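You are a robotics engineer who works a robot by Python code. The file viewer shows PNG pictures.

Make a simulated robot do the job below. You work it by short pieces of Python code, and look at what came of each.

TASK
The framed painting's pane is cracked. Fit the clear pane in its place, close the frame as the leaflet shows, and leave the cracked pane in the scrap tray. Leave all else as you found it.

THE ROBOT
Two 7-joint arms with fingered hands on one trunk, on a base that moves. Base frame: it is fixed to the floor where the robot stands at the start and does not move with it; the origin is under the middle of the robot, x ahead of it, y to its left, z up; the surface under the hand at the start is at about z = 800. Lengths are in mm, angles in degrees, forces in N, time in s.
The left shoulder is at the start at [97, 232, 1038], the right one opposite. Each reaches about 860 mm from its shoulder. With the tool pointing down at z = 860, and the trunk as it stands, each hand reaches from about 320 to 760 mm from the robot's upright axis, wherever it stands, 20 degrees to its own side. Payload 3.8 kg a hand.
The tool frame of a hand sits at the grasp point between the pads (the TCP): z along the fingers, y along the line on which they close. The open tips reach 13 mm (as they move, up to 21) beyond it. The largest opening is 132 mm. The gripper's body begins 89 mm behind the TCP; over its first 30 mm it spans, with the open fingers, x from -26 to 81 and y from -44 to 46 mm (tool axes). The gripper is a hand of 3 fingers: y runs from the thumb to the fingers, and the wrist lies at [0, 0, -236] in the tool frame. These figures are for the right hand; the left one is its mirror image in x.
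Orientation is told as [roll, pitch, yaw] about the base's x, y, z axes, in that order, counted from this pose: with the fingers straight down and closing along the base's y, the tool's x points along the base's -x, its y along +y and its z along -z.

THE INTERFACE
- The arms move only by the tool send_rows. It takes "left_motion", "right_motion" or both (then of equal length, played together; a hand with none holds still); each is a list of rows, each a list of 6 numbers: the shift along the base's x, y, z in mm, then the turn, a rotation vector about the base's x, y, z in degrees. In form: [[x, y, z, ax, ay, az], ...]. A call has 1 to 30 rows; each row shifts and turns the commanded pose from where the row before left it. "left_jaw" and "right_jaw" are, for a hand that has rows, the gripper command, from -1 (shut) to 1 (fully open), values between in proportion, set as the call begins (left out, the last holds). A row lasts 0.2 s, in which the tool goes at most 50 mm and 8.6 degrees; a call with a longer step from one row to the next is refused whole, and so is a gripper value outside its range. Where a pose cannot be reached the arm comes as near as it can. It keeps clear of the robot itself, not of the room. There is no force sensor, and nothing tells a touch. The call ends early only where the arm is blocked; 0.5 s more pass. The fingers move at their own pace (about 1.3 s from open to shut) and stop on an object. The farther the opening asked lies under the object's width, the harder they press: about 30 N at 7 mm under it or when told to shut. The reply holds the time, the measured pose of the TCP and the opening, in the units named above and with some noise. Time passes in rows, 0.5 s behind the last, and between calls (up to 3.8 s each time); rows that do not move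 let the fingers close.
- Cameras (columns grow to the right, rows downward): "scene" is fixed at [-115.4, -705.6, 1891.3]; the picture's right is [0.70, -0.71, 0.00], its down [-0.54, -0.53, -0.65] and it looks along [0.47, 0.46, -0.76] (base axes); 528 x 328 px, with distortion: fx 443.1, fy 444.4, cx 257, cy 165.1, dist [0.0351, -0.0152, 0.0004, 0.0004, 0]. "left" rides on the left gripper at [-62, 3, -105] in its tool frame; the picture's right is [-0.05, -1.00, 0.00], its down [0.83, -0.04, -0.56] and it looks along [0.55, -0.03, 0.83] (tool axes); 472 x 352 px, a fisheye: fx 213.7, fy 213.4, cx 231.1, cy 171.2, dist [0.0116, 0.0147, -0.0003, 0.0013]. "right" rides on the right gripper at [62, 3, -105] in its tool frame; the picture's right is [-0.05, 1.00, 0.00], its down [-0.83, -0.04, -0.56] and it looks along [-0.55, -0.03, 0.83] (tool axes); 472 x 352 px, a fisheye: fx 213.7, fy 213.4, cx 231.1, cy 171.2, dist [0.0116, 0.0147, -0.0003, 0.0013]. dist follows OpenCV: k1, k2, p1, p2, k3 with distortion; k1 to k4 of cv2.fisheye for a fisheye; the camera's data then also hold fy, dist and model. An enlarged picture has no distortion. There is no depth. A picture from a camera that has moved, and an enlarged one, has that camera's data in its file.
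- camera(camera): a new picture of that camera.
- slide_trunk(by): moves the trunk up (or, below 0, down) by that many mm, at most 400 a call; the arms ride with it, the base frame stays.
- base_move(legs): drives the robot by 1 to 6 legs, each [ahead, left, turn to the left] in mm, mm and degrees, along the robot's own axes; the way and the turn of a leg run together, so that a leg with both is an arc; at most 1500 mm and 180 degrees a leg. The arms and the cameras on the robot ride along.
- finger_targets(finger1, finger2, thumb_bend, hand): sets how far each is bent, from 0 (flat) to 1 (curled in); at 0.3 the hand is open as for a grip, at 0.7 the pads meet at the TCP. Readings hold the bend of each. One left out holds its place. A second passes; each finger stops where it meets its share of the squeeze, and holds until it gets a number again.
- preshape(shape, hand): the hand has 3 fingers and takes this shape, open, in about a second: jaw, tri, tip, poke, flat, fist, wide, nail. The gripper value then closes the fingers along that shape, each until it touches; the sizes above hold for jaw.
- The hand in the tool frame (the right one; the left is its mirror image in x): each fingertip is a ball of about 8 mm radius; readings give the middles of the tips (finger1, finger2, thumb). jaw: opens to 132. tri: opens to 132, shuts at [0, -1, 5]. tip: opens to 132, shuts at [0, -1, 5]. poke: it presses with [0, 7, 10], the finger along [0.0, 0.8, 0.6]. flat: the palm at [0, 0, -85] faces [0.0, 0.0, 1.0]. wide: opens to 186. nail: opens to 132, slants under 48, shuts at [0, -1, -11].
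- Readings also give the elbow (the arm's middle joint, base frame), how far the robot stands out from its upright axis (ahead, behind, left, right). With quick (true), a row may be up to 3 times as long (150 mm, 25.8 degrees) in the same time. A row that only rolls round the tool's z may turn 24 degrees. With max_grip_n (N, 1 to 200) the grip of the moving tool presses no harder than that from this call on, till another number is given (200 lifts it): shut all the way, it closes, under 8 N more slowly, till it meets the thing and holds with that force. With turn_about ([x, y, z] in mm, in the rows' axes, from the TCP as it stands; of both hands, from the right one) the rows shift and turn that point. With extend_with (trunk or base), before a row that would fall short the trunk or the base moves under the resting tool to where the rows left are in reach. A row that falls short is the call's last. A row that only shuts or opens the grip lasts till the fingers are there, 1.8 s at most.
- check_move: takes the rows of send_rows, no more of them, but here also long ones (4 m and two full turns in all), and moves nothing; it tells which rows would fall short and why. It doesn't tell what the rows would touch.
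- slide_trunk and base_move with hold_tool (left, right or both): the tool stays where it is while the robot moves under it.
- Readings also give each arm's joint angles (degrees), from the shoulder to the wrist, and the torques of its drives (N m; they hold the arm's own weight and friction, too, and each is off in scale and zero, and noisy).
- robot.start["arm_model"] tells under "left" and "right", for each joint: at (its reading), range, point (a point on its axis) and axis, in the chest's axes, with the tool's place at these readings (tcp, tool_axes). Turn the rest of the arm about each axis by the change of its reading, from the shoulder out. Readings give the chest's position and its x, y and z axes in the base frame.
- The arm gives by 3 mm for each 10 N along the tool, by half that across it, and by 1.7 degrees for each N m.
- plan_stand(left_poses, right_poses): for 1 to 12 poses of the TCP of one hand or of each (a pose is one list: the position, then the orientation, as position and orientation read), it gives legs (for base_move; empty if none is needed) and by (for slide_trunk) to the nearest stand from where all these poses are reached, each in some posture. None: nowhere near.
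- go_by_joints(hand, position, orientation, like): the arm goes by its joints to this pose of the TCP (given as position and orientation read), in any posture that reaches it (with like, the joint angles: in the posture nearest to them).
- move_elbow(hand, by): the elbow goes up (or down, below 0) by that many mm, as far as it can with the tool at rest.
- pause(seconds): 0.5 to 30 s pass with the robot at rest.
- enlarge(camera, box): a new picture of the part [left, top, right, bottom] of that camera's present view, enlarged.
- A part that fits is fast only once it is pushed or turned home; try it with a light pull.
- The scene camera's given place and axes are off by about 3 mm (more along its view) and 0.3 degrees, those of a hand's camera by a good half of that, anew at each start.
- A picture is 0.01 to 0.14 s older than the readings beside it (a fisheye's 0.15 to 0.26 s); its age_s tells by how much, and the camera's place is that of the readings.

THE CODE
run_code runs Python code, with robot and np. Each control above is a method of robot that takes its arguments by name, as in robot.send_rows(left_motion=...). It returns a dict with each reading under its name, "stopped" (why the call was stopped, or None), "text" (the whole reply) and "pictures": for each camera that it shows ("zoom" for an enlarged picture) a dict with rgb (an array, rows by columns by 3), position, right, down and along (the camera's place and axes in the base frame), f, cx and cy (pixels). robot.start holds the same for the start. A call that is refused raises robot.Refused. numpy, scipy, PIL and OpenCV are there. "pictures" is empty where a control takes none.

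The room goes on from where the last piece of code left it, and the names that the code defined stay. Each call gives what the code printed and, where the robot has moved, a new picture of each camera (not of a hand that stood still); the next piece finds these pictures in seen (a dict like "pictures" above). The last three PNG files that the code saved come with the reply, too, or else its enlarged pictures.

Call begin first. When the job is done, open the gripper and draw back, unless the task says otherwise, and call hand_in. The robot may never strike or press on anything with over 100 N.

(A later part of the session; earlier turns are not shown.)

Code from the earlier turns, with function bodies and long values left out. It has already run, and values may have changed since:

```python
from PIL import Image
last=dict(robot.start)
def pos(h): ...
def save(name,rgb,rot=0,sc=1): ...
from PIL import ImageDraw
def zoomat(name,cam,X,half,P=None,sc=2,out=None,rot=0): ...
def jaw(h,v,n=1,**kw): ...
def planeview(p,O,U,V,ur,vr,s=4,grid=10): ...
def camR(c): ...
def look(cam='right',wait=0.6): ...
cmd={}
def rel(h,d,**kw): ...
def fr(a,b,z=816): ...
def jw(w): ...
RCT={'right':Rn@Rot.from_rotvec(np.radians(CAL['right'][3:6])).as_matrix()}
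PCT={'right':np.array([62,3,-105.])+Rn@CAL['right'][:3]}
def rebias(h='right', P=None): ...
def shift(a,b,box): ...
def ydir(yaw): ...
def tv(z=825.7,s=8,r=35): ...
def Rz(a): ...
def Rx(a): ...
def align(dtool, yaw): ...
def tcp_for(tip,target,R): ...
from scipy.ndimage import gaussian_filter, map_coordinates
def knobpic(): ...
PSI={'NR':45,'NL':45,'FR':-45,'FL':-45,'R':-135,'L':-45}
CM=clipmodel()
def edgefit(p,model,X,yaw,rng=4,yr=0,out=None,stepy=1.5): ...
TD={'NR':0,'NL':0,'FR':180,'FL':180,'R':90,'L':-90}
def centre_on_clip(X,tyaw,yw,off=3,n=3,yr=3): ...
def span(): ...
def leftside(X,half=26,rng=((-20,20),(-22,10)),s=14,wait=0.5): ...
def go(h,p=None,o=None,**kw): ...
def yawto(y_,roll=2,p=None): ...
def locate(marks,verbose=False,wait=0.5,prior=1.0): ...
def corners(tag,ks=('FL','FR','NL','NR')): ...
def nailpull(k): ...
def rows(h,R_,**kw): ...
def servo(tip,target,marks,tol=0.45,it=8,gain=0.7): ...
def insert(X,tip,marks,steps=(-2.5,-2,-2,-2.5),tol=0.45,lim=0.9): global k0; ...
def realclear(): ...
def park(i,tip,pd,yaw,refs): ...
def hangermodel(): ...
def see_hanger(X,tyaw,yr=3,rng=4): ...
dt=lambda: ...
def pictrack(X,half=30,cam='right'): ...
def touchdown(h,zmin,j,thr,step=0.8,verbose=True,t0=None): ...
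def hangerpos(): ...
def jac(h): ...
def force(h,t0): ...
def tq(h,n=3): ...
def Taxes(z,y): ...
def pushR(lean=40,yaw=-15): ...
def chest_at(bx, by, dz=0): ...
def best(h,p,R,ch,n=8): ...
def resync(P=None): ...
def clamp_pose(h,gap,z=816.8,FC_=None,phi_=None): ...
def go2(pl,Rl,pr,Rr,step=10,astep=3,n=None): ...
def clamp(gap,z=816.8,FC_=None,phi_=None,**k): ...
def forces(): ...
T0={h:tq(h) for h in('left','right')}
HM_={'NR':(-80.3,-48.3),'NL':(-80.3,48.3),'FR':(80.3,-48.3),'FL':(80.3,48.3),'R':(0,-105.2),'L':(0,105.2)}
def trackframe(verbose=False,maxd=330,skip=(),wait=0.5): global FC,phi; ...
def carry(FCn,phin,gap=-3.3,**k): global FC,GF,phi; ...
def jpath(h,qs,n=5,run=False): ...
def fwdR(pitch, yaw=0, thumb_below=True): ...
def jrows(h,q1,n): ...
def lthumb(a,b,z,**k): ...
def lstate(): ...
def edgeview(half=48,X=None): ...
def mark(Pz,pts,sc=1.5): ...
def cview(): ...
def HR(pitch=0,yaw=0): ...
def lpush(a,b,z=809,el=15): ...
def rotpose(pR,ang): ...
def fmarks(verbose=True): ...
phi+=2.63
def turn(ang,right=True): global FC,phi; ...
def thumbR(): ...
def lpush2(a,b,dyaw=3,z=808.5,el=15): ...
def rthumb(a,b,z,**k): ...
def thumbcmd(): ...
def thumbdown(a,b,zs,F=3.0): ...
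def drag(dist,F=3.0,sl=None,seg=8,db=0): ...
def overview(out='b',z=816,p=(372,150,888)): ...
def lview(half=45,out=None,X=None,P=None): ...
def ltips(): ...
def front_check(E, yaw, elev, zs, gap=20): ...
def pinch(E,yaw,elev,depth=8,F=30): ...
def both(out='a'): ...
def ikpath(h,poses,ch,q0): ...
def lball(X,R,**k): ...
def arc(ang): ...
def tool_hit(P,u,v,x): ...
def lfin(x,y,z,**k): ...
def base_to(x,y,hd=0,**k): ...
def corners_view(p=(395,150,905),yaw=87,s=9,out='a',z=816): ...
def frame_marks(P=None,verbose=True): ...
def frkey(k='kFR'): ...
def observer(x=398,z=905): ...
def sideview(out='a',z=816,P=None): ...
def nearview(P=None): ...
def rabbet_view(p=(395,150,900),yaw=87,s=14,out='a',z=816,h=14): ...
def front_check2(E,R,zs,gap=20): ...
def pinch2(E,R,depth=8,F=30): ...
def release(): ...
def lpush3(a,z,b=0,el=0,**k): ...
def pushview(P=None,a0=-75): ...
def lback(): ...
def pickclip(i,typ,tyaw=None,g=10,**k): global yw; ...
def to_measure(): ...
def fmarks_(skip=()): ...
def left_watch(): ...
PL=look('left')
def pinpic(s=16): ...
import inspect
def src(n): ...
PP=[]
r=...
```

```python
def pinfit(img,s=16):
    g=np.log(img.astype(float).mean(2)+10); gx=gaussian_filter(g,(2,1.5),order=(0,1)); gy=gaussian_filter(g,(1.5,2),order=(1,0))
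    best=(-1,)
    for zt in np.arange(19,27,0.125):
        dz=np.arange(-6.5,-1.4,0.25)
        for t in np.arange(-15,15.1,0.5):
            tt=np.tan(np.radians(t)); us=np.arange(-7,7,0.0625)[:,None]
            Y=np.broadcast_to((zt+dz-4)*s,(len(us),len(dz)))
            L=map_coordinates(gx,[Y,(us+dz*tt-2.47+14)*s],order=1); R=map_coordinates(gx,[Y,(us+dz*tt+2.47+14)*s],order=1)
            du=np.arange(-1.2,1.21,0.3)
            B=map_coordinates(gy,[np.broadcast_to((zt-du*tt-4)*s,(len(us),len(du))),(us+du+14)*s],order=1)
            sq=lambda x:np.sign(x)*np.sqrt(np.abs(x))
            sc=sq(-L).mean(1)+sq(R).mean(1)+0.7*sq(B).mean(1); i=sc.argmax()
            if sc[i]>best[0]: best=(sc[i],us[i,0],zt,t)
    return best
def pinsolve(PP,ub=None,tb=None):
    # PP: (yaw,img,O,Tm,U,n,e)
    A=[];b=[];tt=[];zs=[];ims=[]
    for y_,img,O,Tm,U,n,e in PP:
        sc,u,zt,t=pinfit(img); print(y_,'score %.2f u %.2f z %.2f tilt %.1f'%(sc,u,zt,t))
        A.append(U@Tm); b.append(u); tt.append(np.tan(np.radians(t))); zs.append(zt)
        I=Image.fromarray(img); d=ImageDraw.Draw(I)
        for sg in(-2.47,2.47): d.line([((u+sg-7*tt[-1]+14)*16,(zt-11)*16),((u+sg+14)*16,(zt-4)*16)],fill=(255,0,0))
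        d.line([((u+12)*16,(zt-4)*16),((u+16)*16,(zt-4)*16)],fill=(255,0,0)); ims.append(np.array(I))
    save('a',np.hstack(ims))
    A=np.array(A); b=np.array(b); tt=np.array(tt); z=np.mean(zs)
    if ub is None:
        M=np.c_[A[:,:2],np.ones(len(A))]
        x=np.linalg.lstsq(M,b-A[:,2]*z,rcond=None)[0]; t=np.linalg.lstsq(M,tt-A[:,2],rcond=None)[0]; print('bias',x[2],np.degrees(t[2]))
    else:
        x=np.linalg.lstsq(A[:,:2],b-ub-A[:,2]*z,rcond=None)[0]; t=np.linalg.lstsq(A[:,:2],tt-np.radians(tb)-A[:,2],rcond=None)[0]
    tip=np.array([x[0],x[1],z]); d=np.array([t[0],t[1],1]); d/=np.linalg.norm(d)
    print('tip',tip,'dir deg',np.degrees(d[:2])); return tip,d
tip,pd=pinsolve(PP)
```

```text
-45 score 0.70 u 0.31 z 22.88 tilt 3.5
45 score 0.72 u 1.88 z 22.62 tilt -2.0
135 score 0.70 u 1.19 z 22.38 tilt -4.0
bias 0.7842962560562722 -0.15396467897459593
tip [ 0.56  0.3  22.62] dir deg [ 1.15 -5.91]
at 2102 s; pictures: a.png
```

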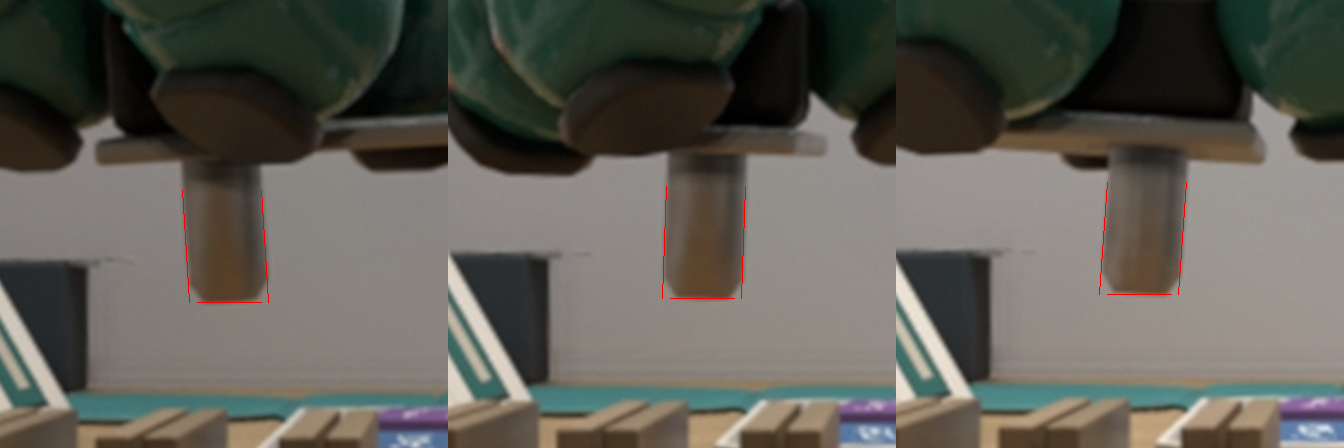

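```python
k='FR'; X=fr(*HM_[k]); yw=phi+PSI[k]; print(X,yw)
yawto(yw,2,p=[510,150,872]); Rg=align(pd,yw)
go('right',tcp_for(tip,X+[0,0,10],Rg),Rg,step=15); go('right',tcp_for(tip,X+[0,0,3],Rg),Rg,step=4)
err=servo(tip,X+[0,0,3],fmarks_(skip=(k,)))
print(span(),realclear())
i1=tv(828.5,s=10); i2=leftside(X,half=18,rng=((-25,25),(-28,10)),s=14)
save('a',i1); save('b',i2)
```

```text
[560.5  165.26 816.  ] -39.73827390470612
  err [0.86 1.92 1.17] n 2 res 0.04
  err [ 0.31 -0.23 -0.18] n 1 res 0.04
18.85 (35, 0, 15)
at 2113 s; pictures: scene, right, a.png, b.png
```

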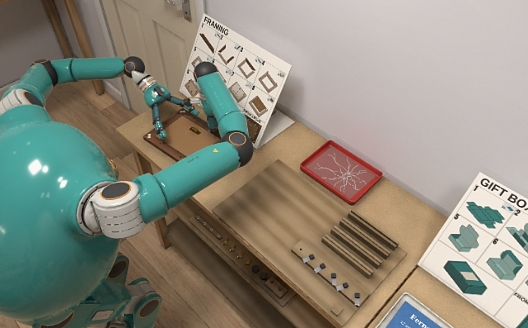

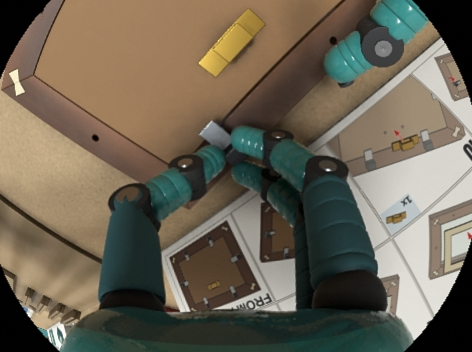

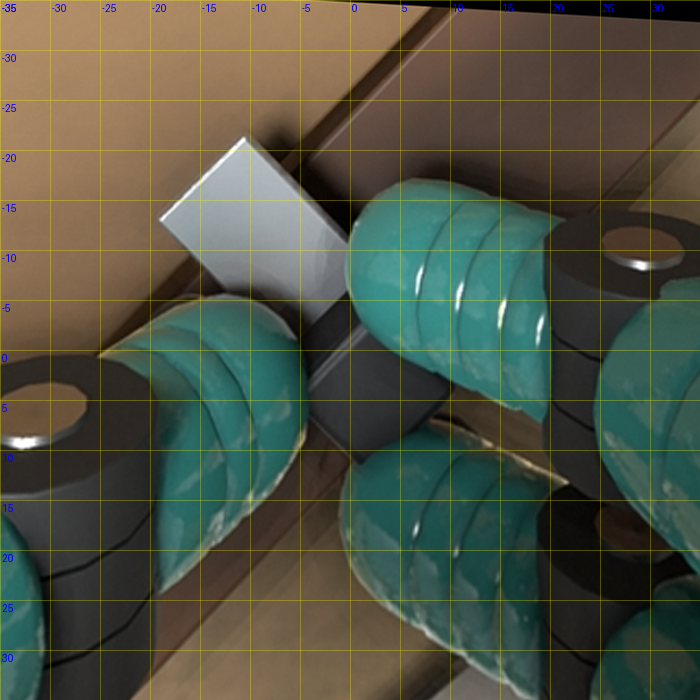

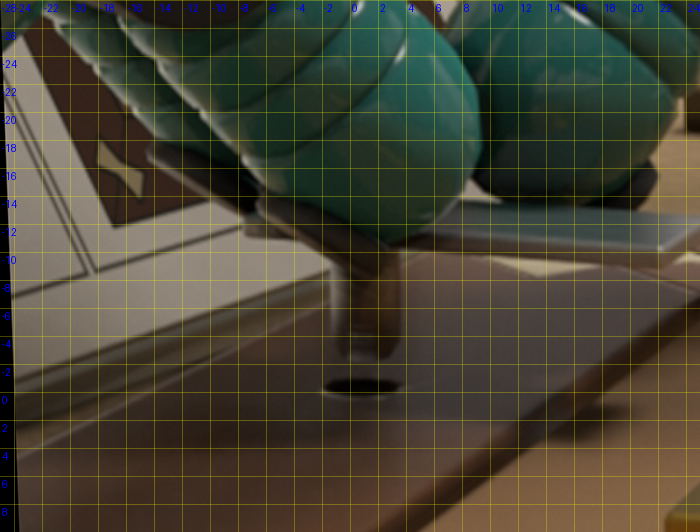

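```python
T0['right']=tq('right',3); k0=knobpic(); ims=[]
for dz in (-2,-1.5,-1.5):
    rel('right',[0,0,dz],n=2); tq('right',1); f=force('right',T0['right']); k1=knobpic(); print(pos('right'),f.round(1),shift(k0,k1,(170,170,330,300)),span())
    ims.append(leftside(X,half=18,rng=((-12,24),(-22,6)),s=12,wait=0))
    if -f[2]>3.5: break
save('a',np.hstack(ims))
```

```text
[557.2 164.7 838.1] [-0. -0.  0.] [-0.    0.01] 18.85
[559.8 164.1 836.2] [-0.1 -0.2  0.1] [0.06 0.05] 18.85
[557.8 165.1 834.8] [-0.  -0.1 -0.2] [0.05 0.02] 19.85
at 2118 s; pictures: scene, right, a.png
```

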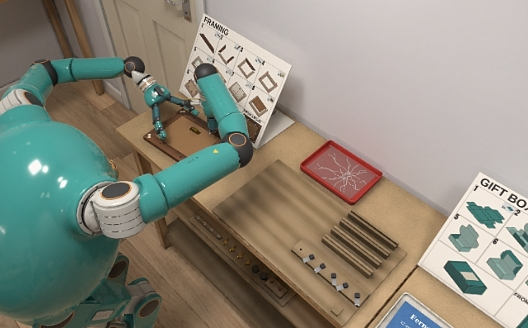

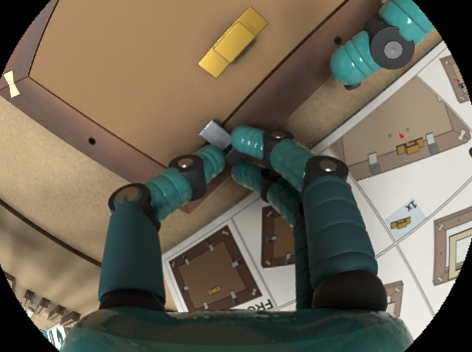

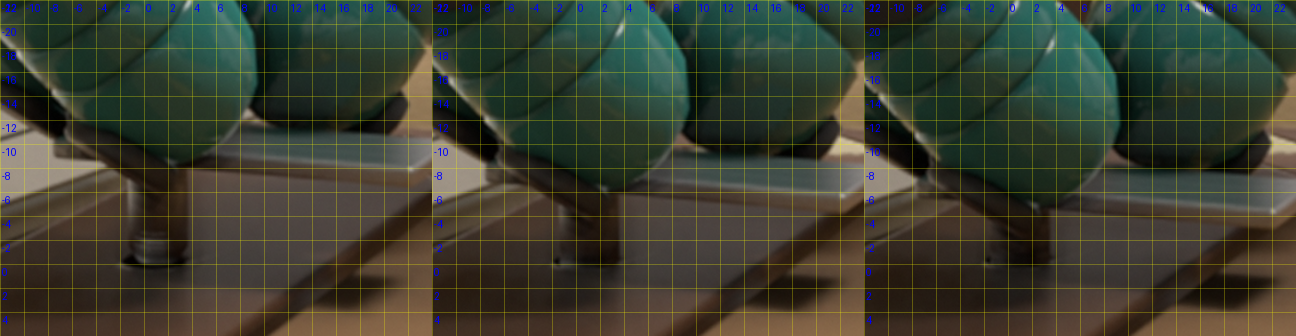

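```python
ims=[]
for dz in (-1.5,-1.5,-1.2,-1.2):
    rel('right',[0,0,dz],n=2); tq('right',1); f=force('right',T0['right']); k1=knobpic(); print(pos('right'),f.round(1),shift(k0,k1,(170,170,330,300)),span())
    ims.append(leftside(X,half=18,rng=((-12,24),(-18,6)),s=10,wait=0))
    if -f[2]>3: break
save('a',np.hstack(ims)); print(cmd['right'][0])
```

```text
[559.2 164.9 834.2] [-0.1  0.1 -0.1] [-4.24  1.44] 19.85
[558.2 163.8 833.2] [-0.  -0.1 -0. ] [-3.24  1.13] 19.85
[558.7 164.5 831.1] [-0.1 -0.1  0. ] [-3.27  1.12] 19.85
[558.7 164.5 830.7] [ 0.   0.3 -1.6] [-0.81  1.46] 20.35
[559.5  164.51 831.9 ]
at 2122 s; pictures: scene, right, a.png
```

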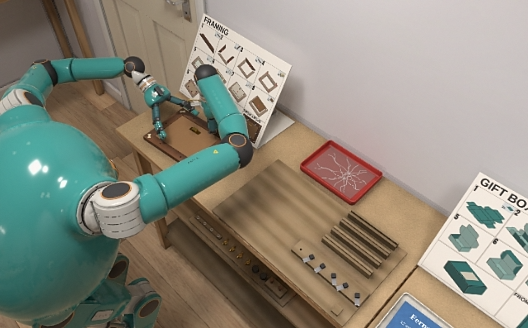

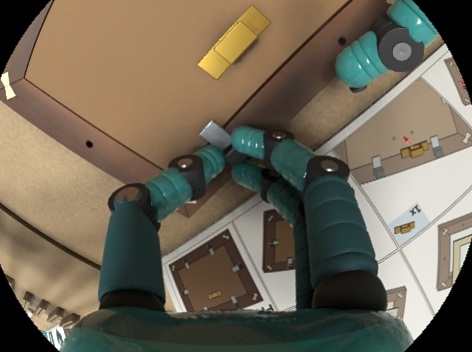

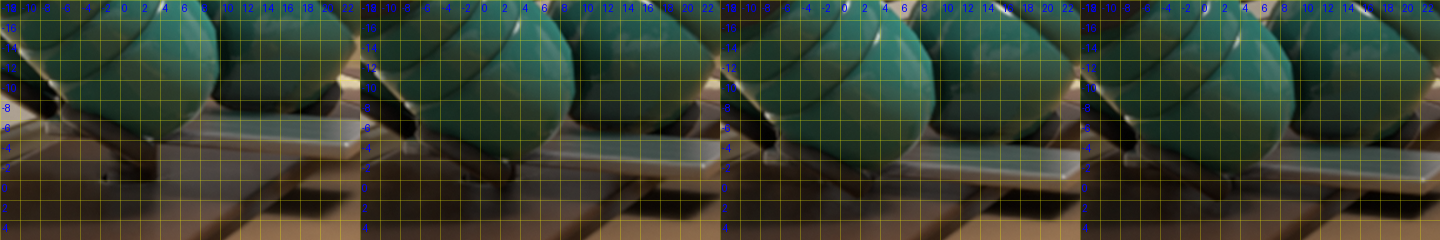

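```python
rel('right',[0,0,0.8],n=1); jaw('right',jw(24)); rel('right',[0,0,6],n=2); rel('right',[0,0,14],step=7)
def clipcheck(k,yr=9,out='b'):
    X=fr(*HM_[k]); ty=phi+TD[k]; P=look(); a=zoomat('t','right',X+Rz(ty)@[8,0,4],45,P); c,ya,sc=edgefit(a,CM,X,ty,yr=yr,out=out,stepy=1); print(k,'clip at',c-X,'yaw err',round(ya-ty,1),'score %.2f'%sc); return ya-ty
clipcheck('FR')
save('a',leftside(X,half=20,rng=((-14,28),(-16,8)),s=18,wait=0))
```

```text
FR clip at [1.25 0.5  0.  ] yaw err -4.0 score 0.40
at 2127 s; pictures: scene, right, b.png, a.png
```

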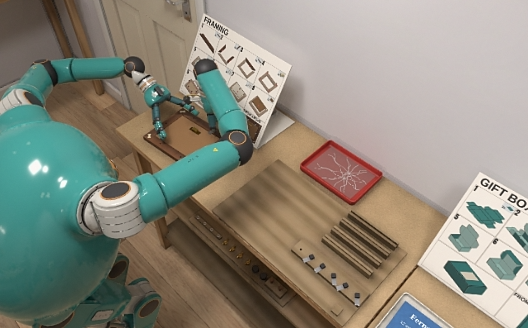

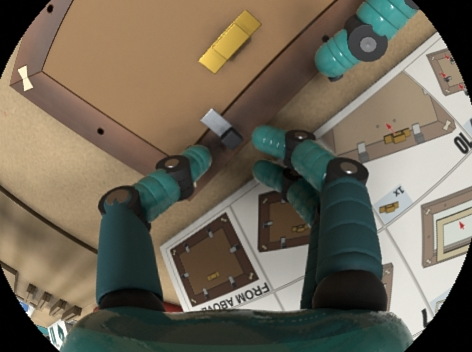

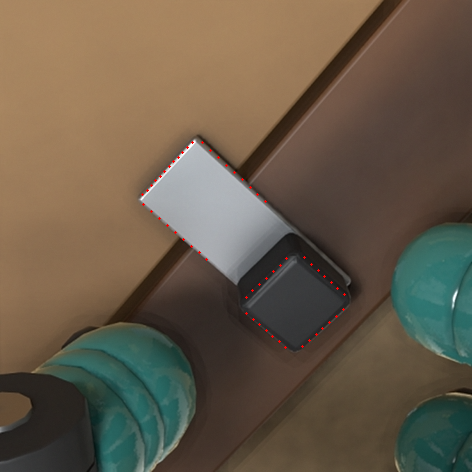

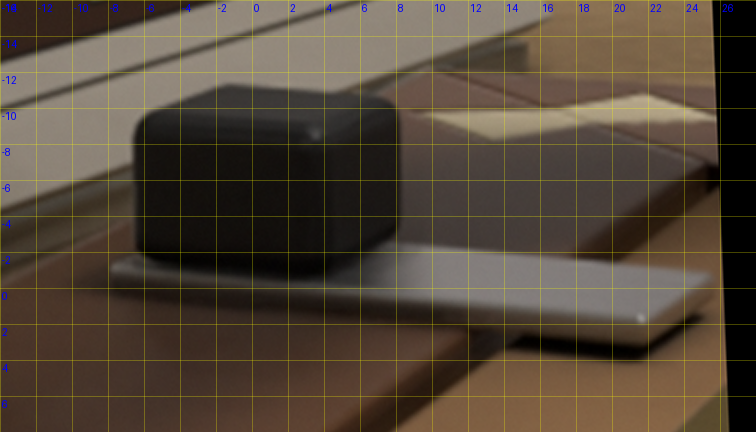

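```python
def grab(k,dy=0,g=5,yr=9,dz=14.8):
    X=fr(*HM_[k]); yw=phi+PSI[k]+dy; Rg=Rz(yw)@Rx(2)
    go('right',np.r_[X[:2],816+25]+ydir(yw),Rg,step=10)
    if not centre_on_clip(X,phi+TD[k]+dy,yw,off=-1,yr=yr): raise RuntimeError('clip not found')
    rel('right',[0,0,816+dz-cmd['right'][0][2]],step=3); look()
    jaw('right',-1,max_grip_n=g); T0['right']=tq('right',3); print('shut',pos('right'),'span %.1f'%span())
def pulltest(k,F=3.0,n=5,side=True):
    X=fr(*HM_[k]); ims=[]; k0=knobpic()
    if side: ims.append(leftside(X,half=20,rng=((-26,26),(-16,6)),s=8,wait=0))
    for i in range(n):
        rel('right',[0,0,0.8],n=2); tq('right',1); f=force('right',T0['right']); print(' ',pos('right'),f.round(1),shift(k0,knobpic(),(170,170,330,300)).round(1),'span %.1f'%span())
        if f[2]>F: break
    if side: ims.append(leftside(X,half=20,rng=((-26,26),(-16,6)),s=8,wait=0)); save('a',np.hstack(ims),sc=1.5)
    return f[2]
grab('FR',dy=-4); pulltest('FR',n=4)
```

```text
clip [559.25 166.76 816.  ] 181.3 score 0.39 err [0.76 1.57 0.  ] z 839.0
  clip [560.5  165.76 816.  ] 181.3 score 0.40 err [0.51 0.29 0.  ] z 840.8
shut [560.9 166.3 829.9] span 25.9
  [560.9 166.3 829.9] [ 0.  -0.  -0.1] [0.1 0. ] span 25.9
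  [559.8 167.  831.6] [-1.8 -2.1  1.5] [-8.7 -1. ] span 23.2
  [559.9 167.  831.6] [-2.2 -2.3  1.5] [-15.    0.8] span 22.7
  [561.4 168.  832.2] [-1.9 -2.   1.8] [-15.9   0.5] span 22.7
at 2141 s; pictures: scene, right, b.png, a.png
```

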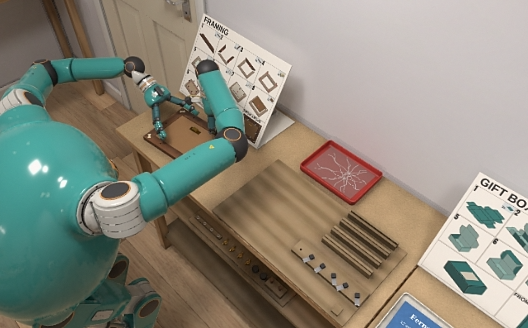

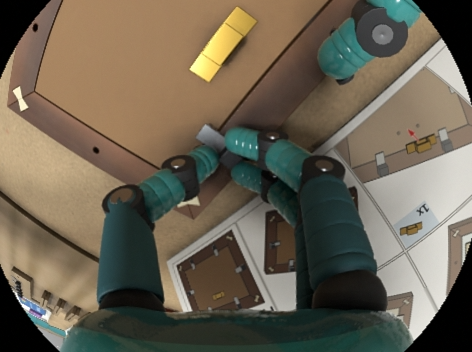

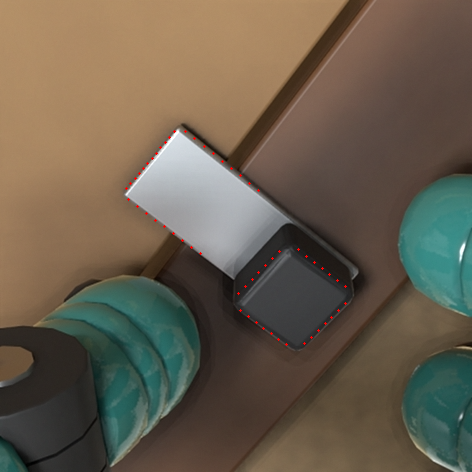

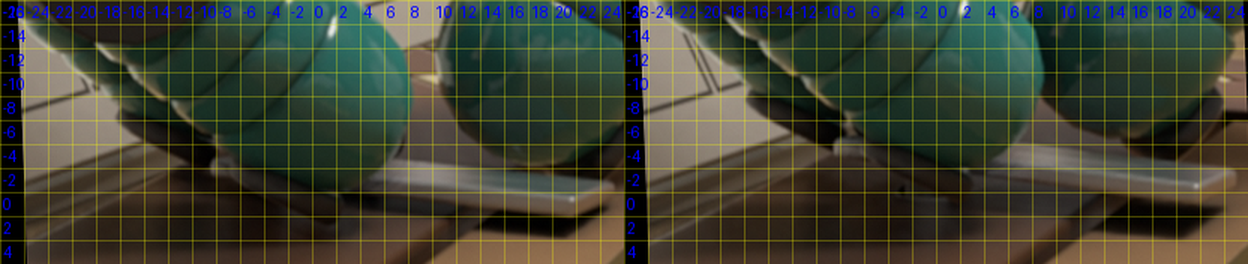

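```python
go('right',cmd['right'][0]+[0.4,0.4,0],Rz(4)@cmd['right'][1],n=3); tq('right',1); print(force('right',T0['right']).round(1))
rel('right',[0,0,-2],n=2); tq('right',1); print(force('right',T0['right']).round(1),pos('right'))
jaw('right',jw(24),max_grip_n=10); look(wait=0.5); print(span()); rel('right',[0,0,6],n=2); rel('right',[0,0,14],step=7)
clipcheck('FR')
save('a',leftside(X,half=20,rng=((-14,28),(-16,8)),s=18,wait=0))
print(locate(fmarks_(skip=('FR',)),verbose=True))
```

```text
[-1.8 -1.9  1.6]
[-2.3 -2.4  0.4] [562.3 167.6 830.4]
45.650000000000006
FR clip at [0.5  0.25 0.  ] yaw err 5.0 score 0.41
fhole [551.64 261.45 816.  ] [-0.5  0.4  0. ] 0
fhole [485.76 101.24 816.  ] [1.7 0.3 0. ] 5.44
key [406.89  95.08 816.  ] [ 1.65 -0.1   0.  ] 145.64
key [564.42 109.59 816.  ] [6.67 6.83 0.  ] 26.03
(array([559.16, 165.81, 848.45]), array([[-0.77,  0.64,  0.02],
       [ 0.64,  0.77,  0.02],
       [-0.  ,  0.03, -1.  ]]), 2, 0.18127082913635087)
at 2148 s; pictures: scene, right, b.png, a.png
```

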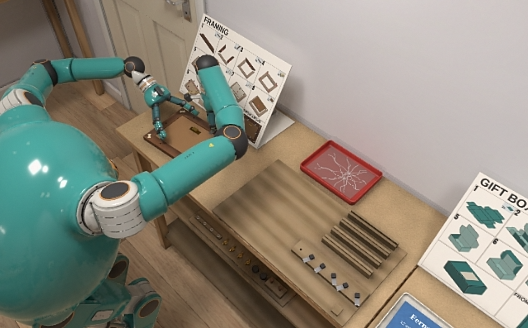

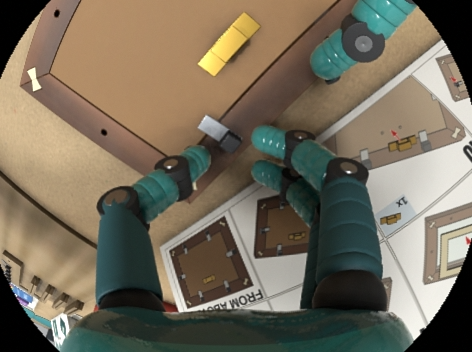

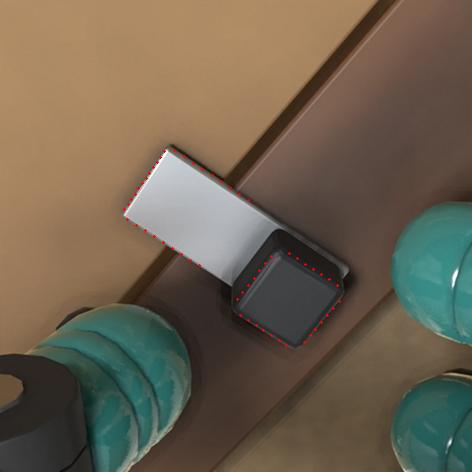

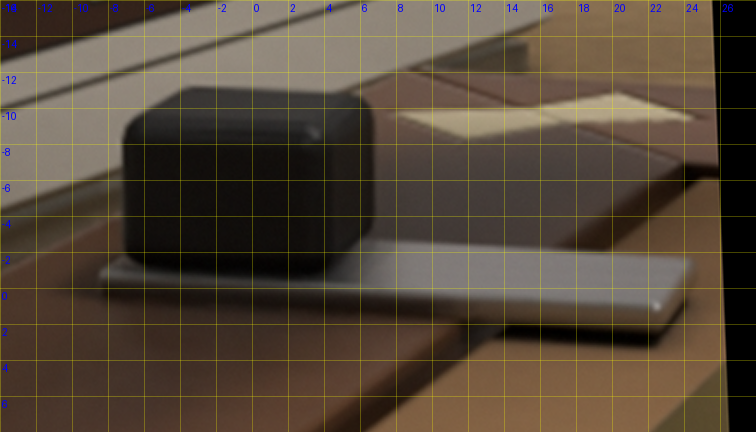

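```python
def press(k,F=15,side=True,yw=None):
    X=fr(*HM_[k]); yw=phi+PSI[k] if yw is None else yw; Rg=Rz(yw)
    P=look(); a=zoomat('t','right',X+Rz(phi+TD[k])@[8,0,4],45,P); c,ya,sc=edgefit(a,CM,X,phi+TD[k],yr=9)
    if sc<0.2: raise RuntimeError('no clip')
    pt=np.array([0,-6.5,14.0])
    go('right',tcp_for(pt,c+[0,0,9.6+8],Rg),Rg,step=8); jaw('right',-1,max_grip_n=30); look(wait=0.3)
    go('right',tcp_for(pt,c+[0,0,9.6+2],Rg),Rg,n=3); T0['right']=tq('right',3); ims=[]
    if side: ims.append(leftside(X,half=22,rng=((-26,26),(-22,6)),s=8,wait=0))
    for i in range(10):
        rel('right',[0,0,-1.2],n=2); tq('right',1); f=force('right',T0['right']); print(' ',cmd['right'][0][2].round(1),pos('right'),f.round(1))
        if -f[2]>F or np.hypot(*f[:2])>5: break
    if side: ims.append(leftside(X,half=22,rng=((-26,26),(-22,6)),s=8,wait=0.5)); save('a',np.hstack(ims),sc=1.5)
    else: look(wait=0.5)
    save('c',tv(825.6,s=8,r=25))
    rel('right',[0,0,8],n=3); rel('right',[0,0,10],n=2); jaw('right',jw(24))
press('FR')
save('b',leftside(X,half=20,rng=((-14,28),(-16,8)),s=18,wait=0.5))
```

```text
Traceback (most recent call last):
  File "code240", line 17, in <module>
    press('FR')
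    ~~~~~^^^^^^
  File "code240", line 7, in press
    go('right',tcp_for(pt,c+[0,0,9.6+8],Rg),Rg,step=8); jaw('right',-1,max_grip_n=30); look(wait=0.3)
                                                                                       ~~~~^^^^^^^^^^
  File "code24", line 9, in look
    if wait: upd(robot.pause(seconds=wait))
                 ~~~~~~~~~~~^^^^^^^^^^^^^^
Refused: 0.3 is not a number from 0.5 to 30
at 2151 s; pictures: scene, right, 4320_zoom.png
```

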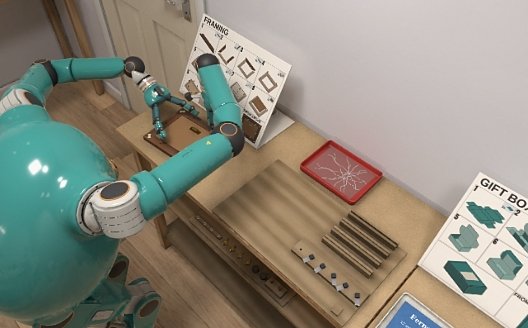

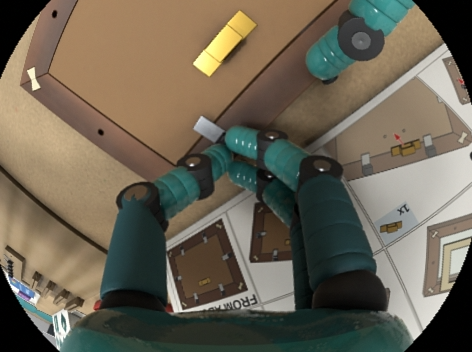

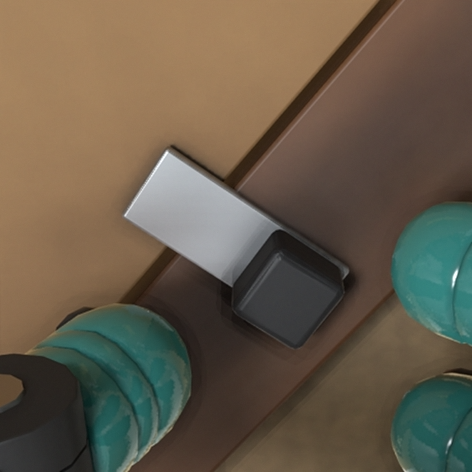

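```python
def press1(k,yw=None):
    X=fr(*HM_[k]); yw=phi+PSI[k] if yw is None else yw; Rg=Rz(yw)
    P=look(); a=zoomat('t','right',X+Rz(phi+TD[k])@[8,0,4],45,P); c,ya,sc=edgefit(a,CM,X,phi+TD[k],yr=9)
    if sc<0.2: raise RuntimeError('no clip')
    go('right',tcp_for(PT,c+[0,0,9.6+8],Rg),Rg,step=8); jaw('right',-1,max_grip_n=30); look()
def press2(k,F=15,side=True):
    X=fr(*HM_[k]); rel('right',[0,0,-5.5],n=3); T0['right']=tq('right',3); ims=[]
    if side: ims.append(leftside(X,half=22,rng=((-26,26),(-22,6)),s=8,wait=0))
    for i in range(10):
        rel('right',[0,0,-1.2],n=2); tq('right',1); f=force('right',T0['right']); print(' ',cmd['right'][0][2].round(1),pos('right'),f.round(1))
        if -f[2]>F or np.hypot(*f[:2])>5: break
    if side: ims.append(leftside(X,half=22,rng=((-26,26),(-22,6)),s=8,wait=0.5)); save('a',np.hstack(ims),sc=1.5)
    else: look(wait=0.5)
    save('c',tv(825.6,s=8,r=25)); print(last['right_fingertips'])
    rel('right',[0,0,8],n=3); rel('right',[0,0,10],n=2); jaw('right',jw(24))
PT=np.array([0,-6.5,14.0])
save('a',leftside(X,half=24,rng=((-26,26),(-30,6)),s=14,wait=0.5)); print(last['right_fingertips'],pos('right'))
```

```text
[[12.4, -2.1, 3.3], [-12.1, -0.7, 3.2], [-0.2, -1.1, -0.2]] [564.8 169.8 845.4]
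at 2151 s; pictures: scene, a.png
```

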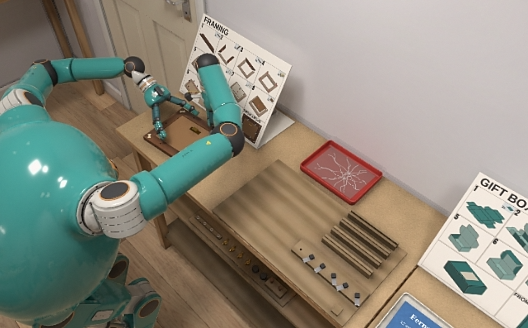

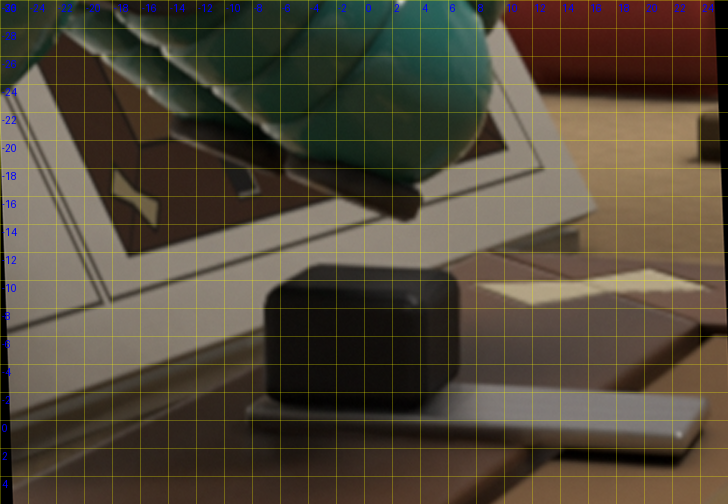

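```python
rel('right',[0,0,6],n=2); jaw('right',jw(24)); look(); print(last['right_fingertips'])
PT=np.array([0,-18,14.0])
def press1(k,yw=None):
    X=fr(*HM_[k]); yw=phi+PSI[k] if yw is None else yw; Rg=Rz(yw)
    go('right',np.r_[X[:2],850],Rg,step=10)
    P=look(); a=zoomat('t','right',X+Rz(phi+TD[k])@[8,0,4],45,P); c,ya,sc=edgefit(a,CM,X,phi+TD[k],yr=9,stepy=1)
    print('clip',c-X,'yaw err',ya-phi-TD[k],sc)
    if sc<0.2: raise RuntimeError('no clip')
    O=np.array(P['position'])-camR(P)@RCT['right'].T@PCT['right']; off=cmd['right'][0]-O; off[2]=0
    go('right',tcp_for(PT,c+[0,0,9.6+8],Rg)+0.7*off,Rg,step=8); look()
press1('FR')
save('a',leftside(X,half=24,rng=((-26,26),(-30,6)),s=14,wait=0.5)); save('b',tv(825.6,s=8,r=35)); print(last['right_fingertips'],pos('right'))
```

```text
[[11.9, 20.5, 5.2], [-11.8, 19.3, 5.4], [0.2, -21.7, 3.6]]
clip [0.5 1.  0. ] yaw err 5.0 0.3869775322050484
[[11.9, 20.5, 5.2], [-11.8, 19.3, 5.4], [0.2, -21.7, 3.6]] [571.8 180.5 844.6]
at 2157 s; pictures: scene, right, a.png, b.png
```

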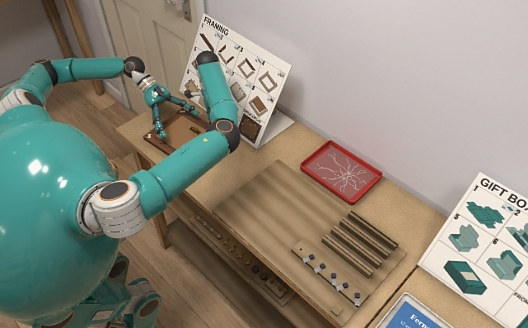

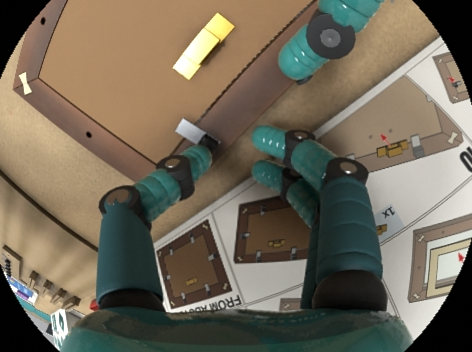

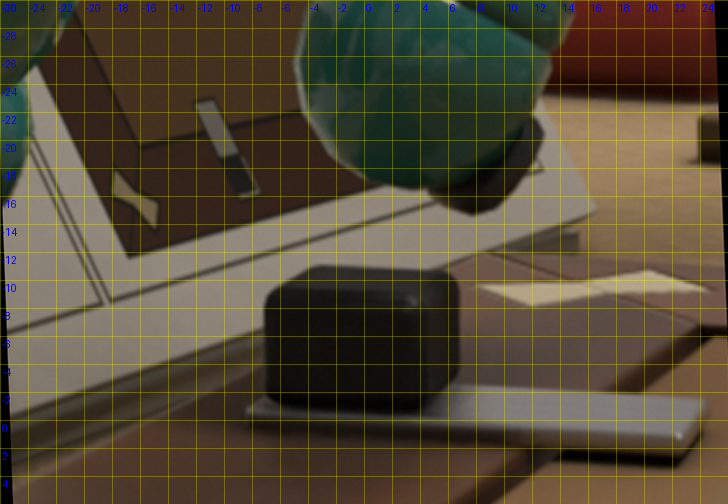

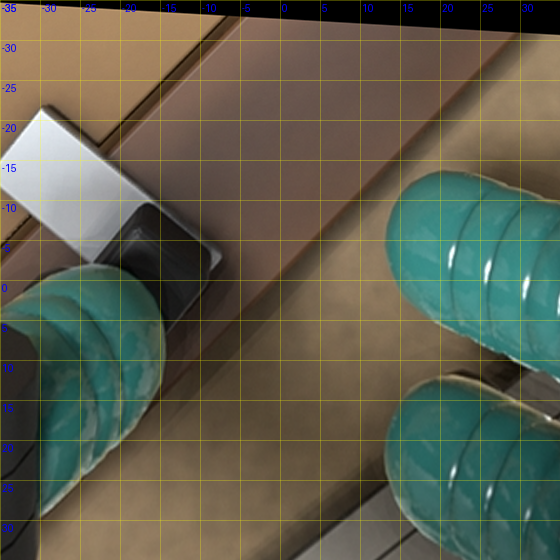

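```python
PT=np.array([0,-25,13.8])
rel('right',7*ydir(phi+PSI['FR']),n=3); rel('right',[0,0,2],n=1); look()
press2('FR')
save('b',leftside(X,half=20,rng=((-14,28),(-16,8)),s=18,wait=0.5))
```

```text
842.9 [577.5 187.  841.2] [-0.1 -0.   0.1]
  841.7 [577.4 186.9 840.8] [ 0.2  0.5 -1.5]
  840.5 [578.2 187.7 839.5] [ 0.4  1.4 -3.6]
  839.3 [578.  187.6 839.9] [ 0.4  2.  -6.1]
  838.1 [578.1 187.7 839.3] [ 0.4  1.8 -6.4]
  836.9 [576.7 185.6 839.6] [ 0.1  1.5 -8.1]
  835.7 [577.1 186.  839.1] [ 0.7  0.6 -9.1]
  834.5 [576.8 185.8 839.2] [ -0.2   1.7 -12. ]
!! off by [-0.9  -0.67  5.9 ]
  833.3 [577.3 187.5 840.4] [ -0.3   1.9 -13.5]
!! off by [-0.3   1.03  8.2 ]
  832.1 [577.6 187.8 840.3] [  1.    1.9 -14.8]
[[11.9, 20.5, 5.2], [-11.8, 19.3, 5.4], [0.0, -20.6, 4.4]]
at 2176 s; pictures: scene, right, a.png, c.png, b.png
```

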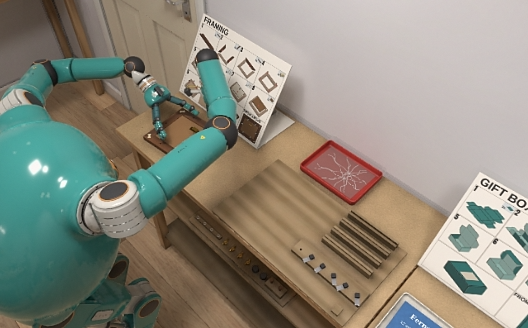

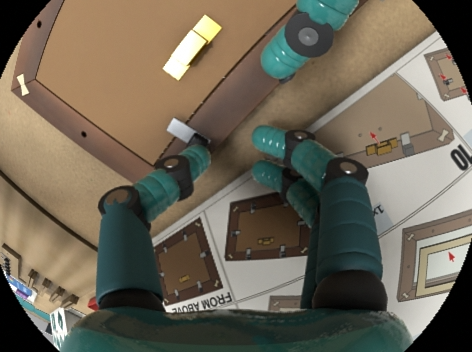

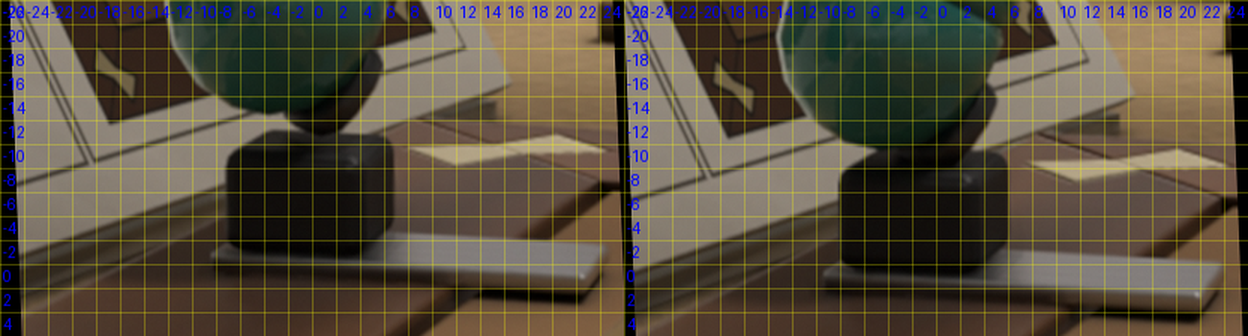

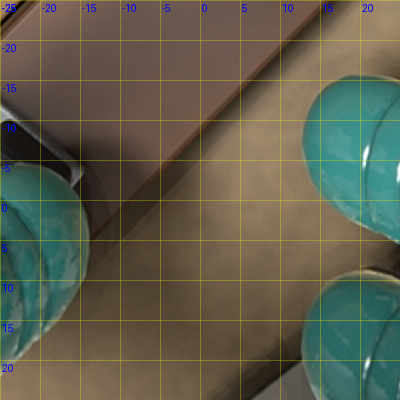

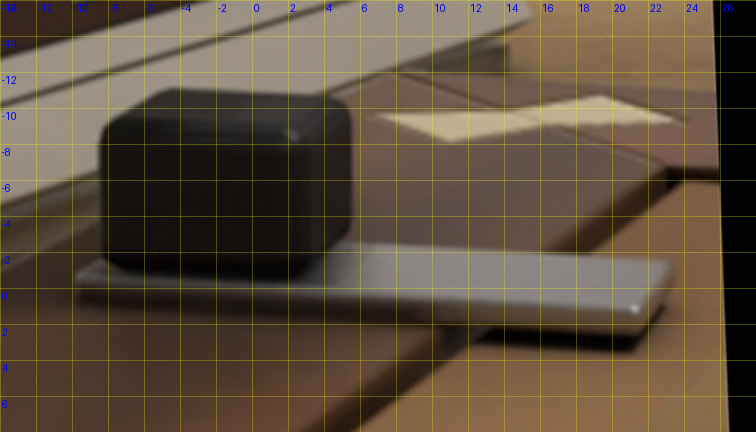

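```python
rebias()
def grab(k,dy=0,g=5,yr=9,dz=15.3):
    X=fr(*HM_[k]); yw=phi+PSI[k]+dy; Rg=Rz(yw)@Rx(2)
    go('right',np.r_[X[:2],816+25]+ydir(yw),Rg,step=10)
    if not centre_on_clip(X,phi+TD[k]+dy,yw,off=-1,yr=yr): raise RuntimeError('clip not found')
    rel('right',[0,0,816+dz-cmd['right'][0][2]],step=3); look()
    jaw('right',-1,max_grip_n=g); look(wait=1.0); T0['right']=tq('right',3); print('shut',pos('right'),'span %.1f'%span())
grab('FR',dy=5,g=4); pulltest('FR',n=3,F=3.5)
```

```text
clip [560.75 166.51 816.  ] 190.3 score 0.39 err [0.78 1.77 0.  ] z 841.9
  clip [561.5  166.26 816.  ] 190.3 score 0.40 err [-0.4   0.09  0.  ] z 840.2
shut [562.7 167.2 832.3] span 21.8
  [563.1 168.9 832.2] [-0.2 -0.4  1. ] [ 0.6 -1.3] span 21.8
  [561.2 167.4 832.4] [-0.9 -1.5  1.2] [ 4.1 -1.2] span 21.8
  [561.3 167.4 832.8] [-0.5 -0.9  1.1] [ 2.8 -1.4] span 22.4
at 2189 s; pictures: scene, right, b.png, a.png
```

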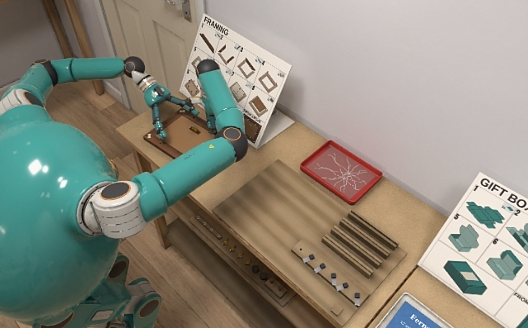

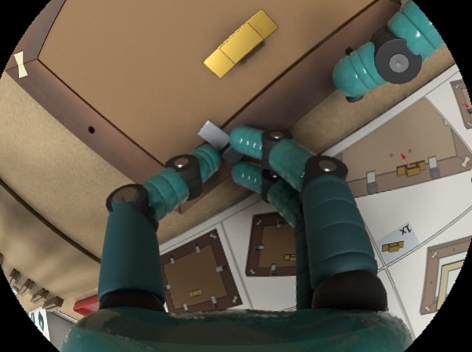

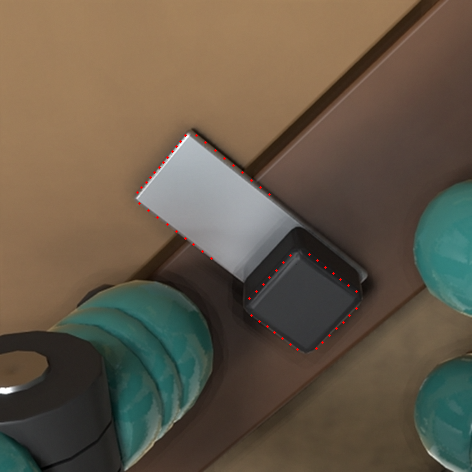

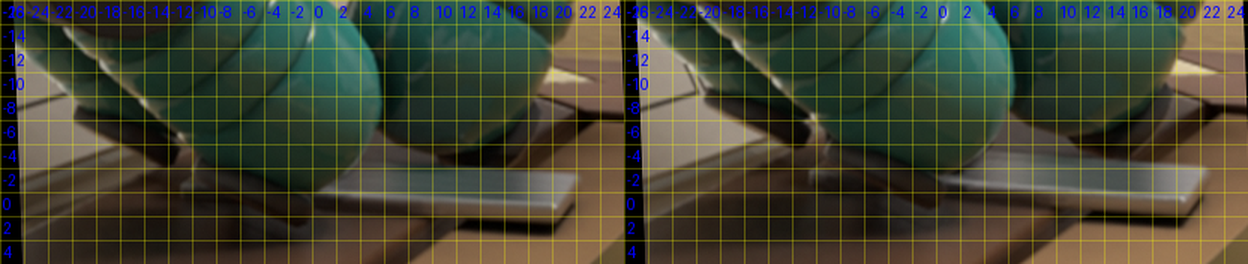

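```python
save('a',leftside(X,half=30,rng=((-36,36),(-14,22)),s=16,wait=0.5))
```

```text
at 2190 s; pictures: scene, a.png
```

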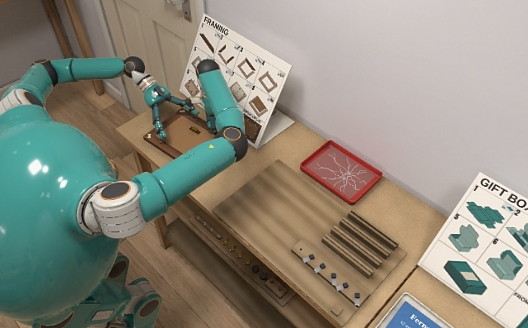

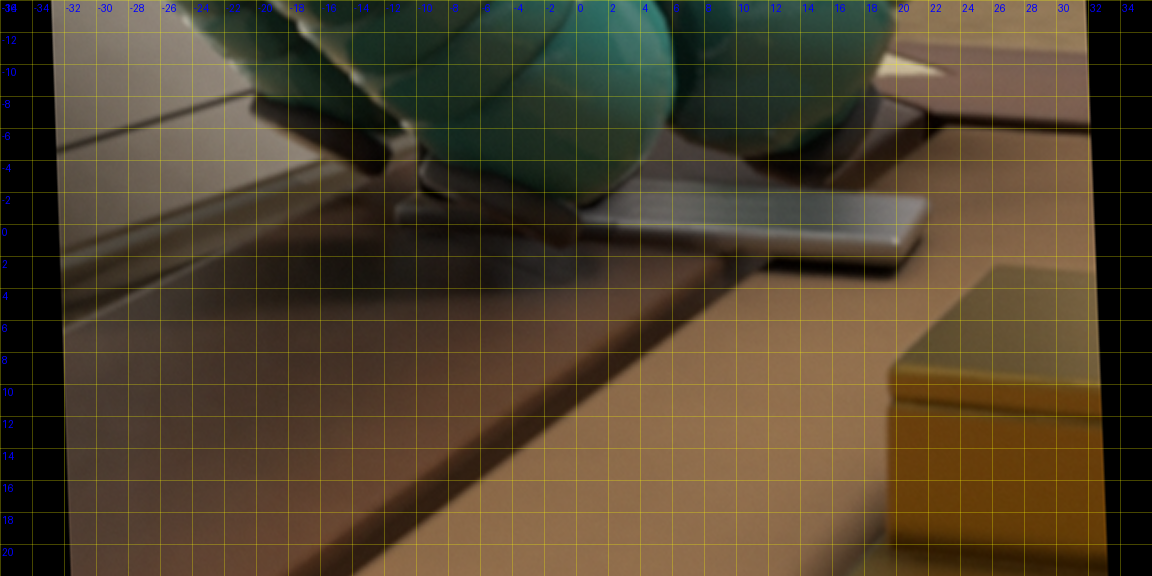

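```python
look(); i0=tv(817.6,s=8,r=40)
rel('right',[0,0,-2.4],n=2); look(); i1=tv(817.6,s=8,r=40)
go('right',cmd['right'][0],Rz(-6)@cmd['right'][1],n=3); look(); i2=tv(817.6,s=8,r=40); print(span())
save('a',np.hstack([i0,i1,i2])[:420])
jaw('right',jw(24),max_grip_n=10); look(wait=0.5); rel('right',[0,0,6],n=2); rel('right',[0,0,14],step=7)
clipcheck('FR')
```

```text
21.25
FR clip at [0.5 2.5 0. ] yaw err 5.0 score 0.40
at 2198 s; pictures: scene, right, a.png, b.png
```

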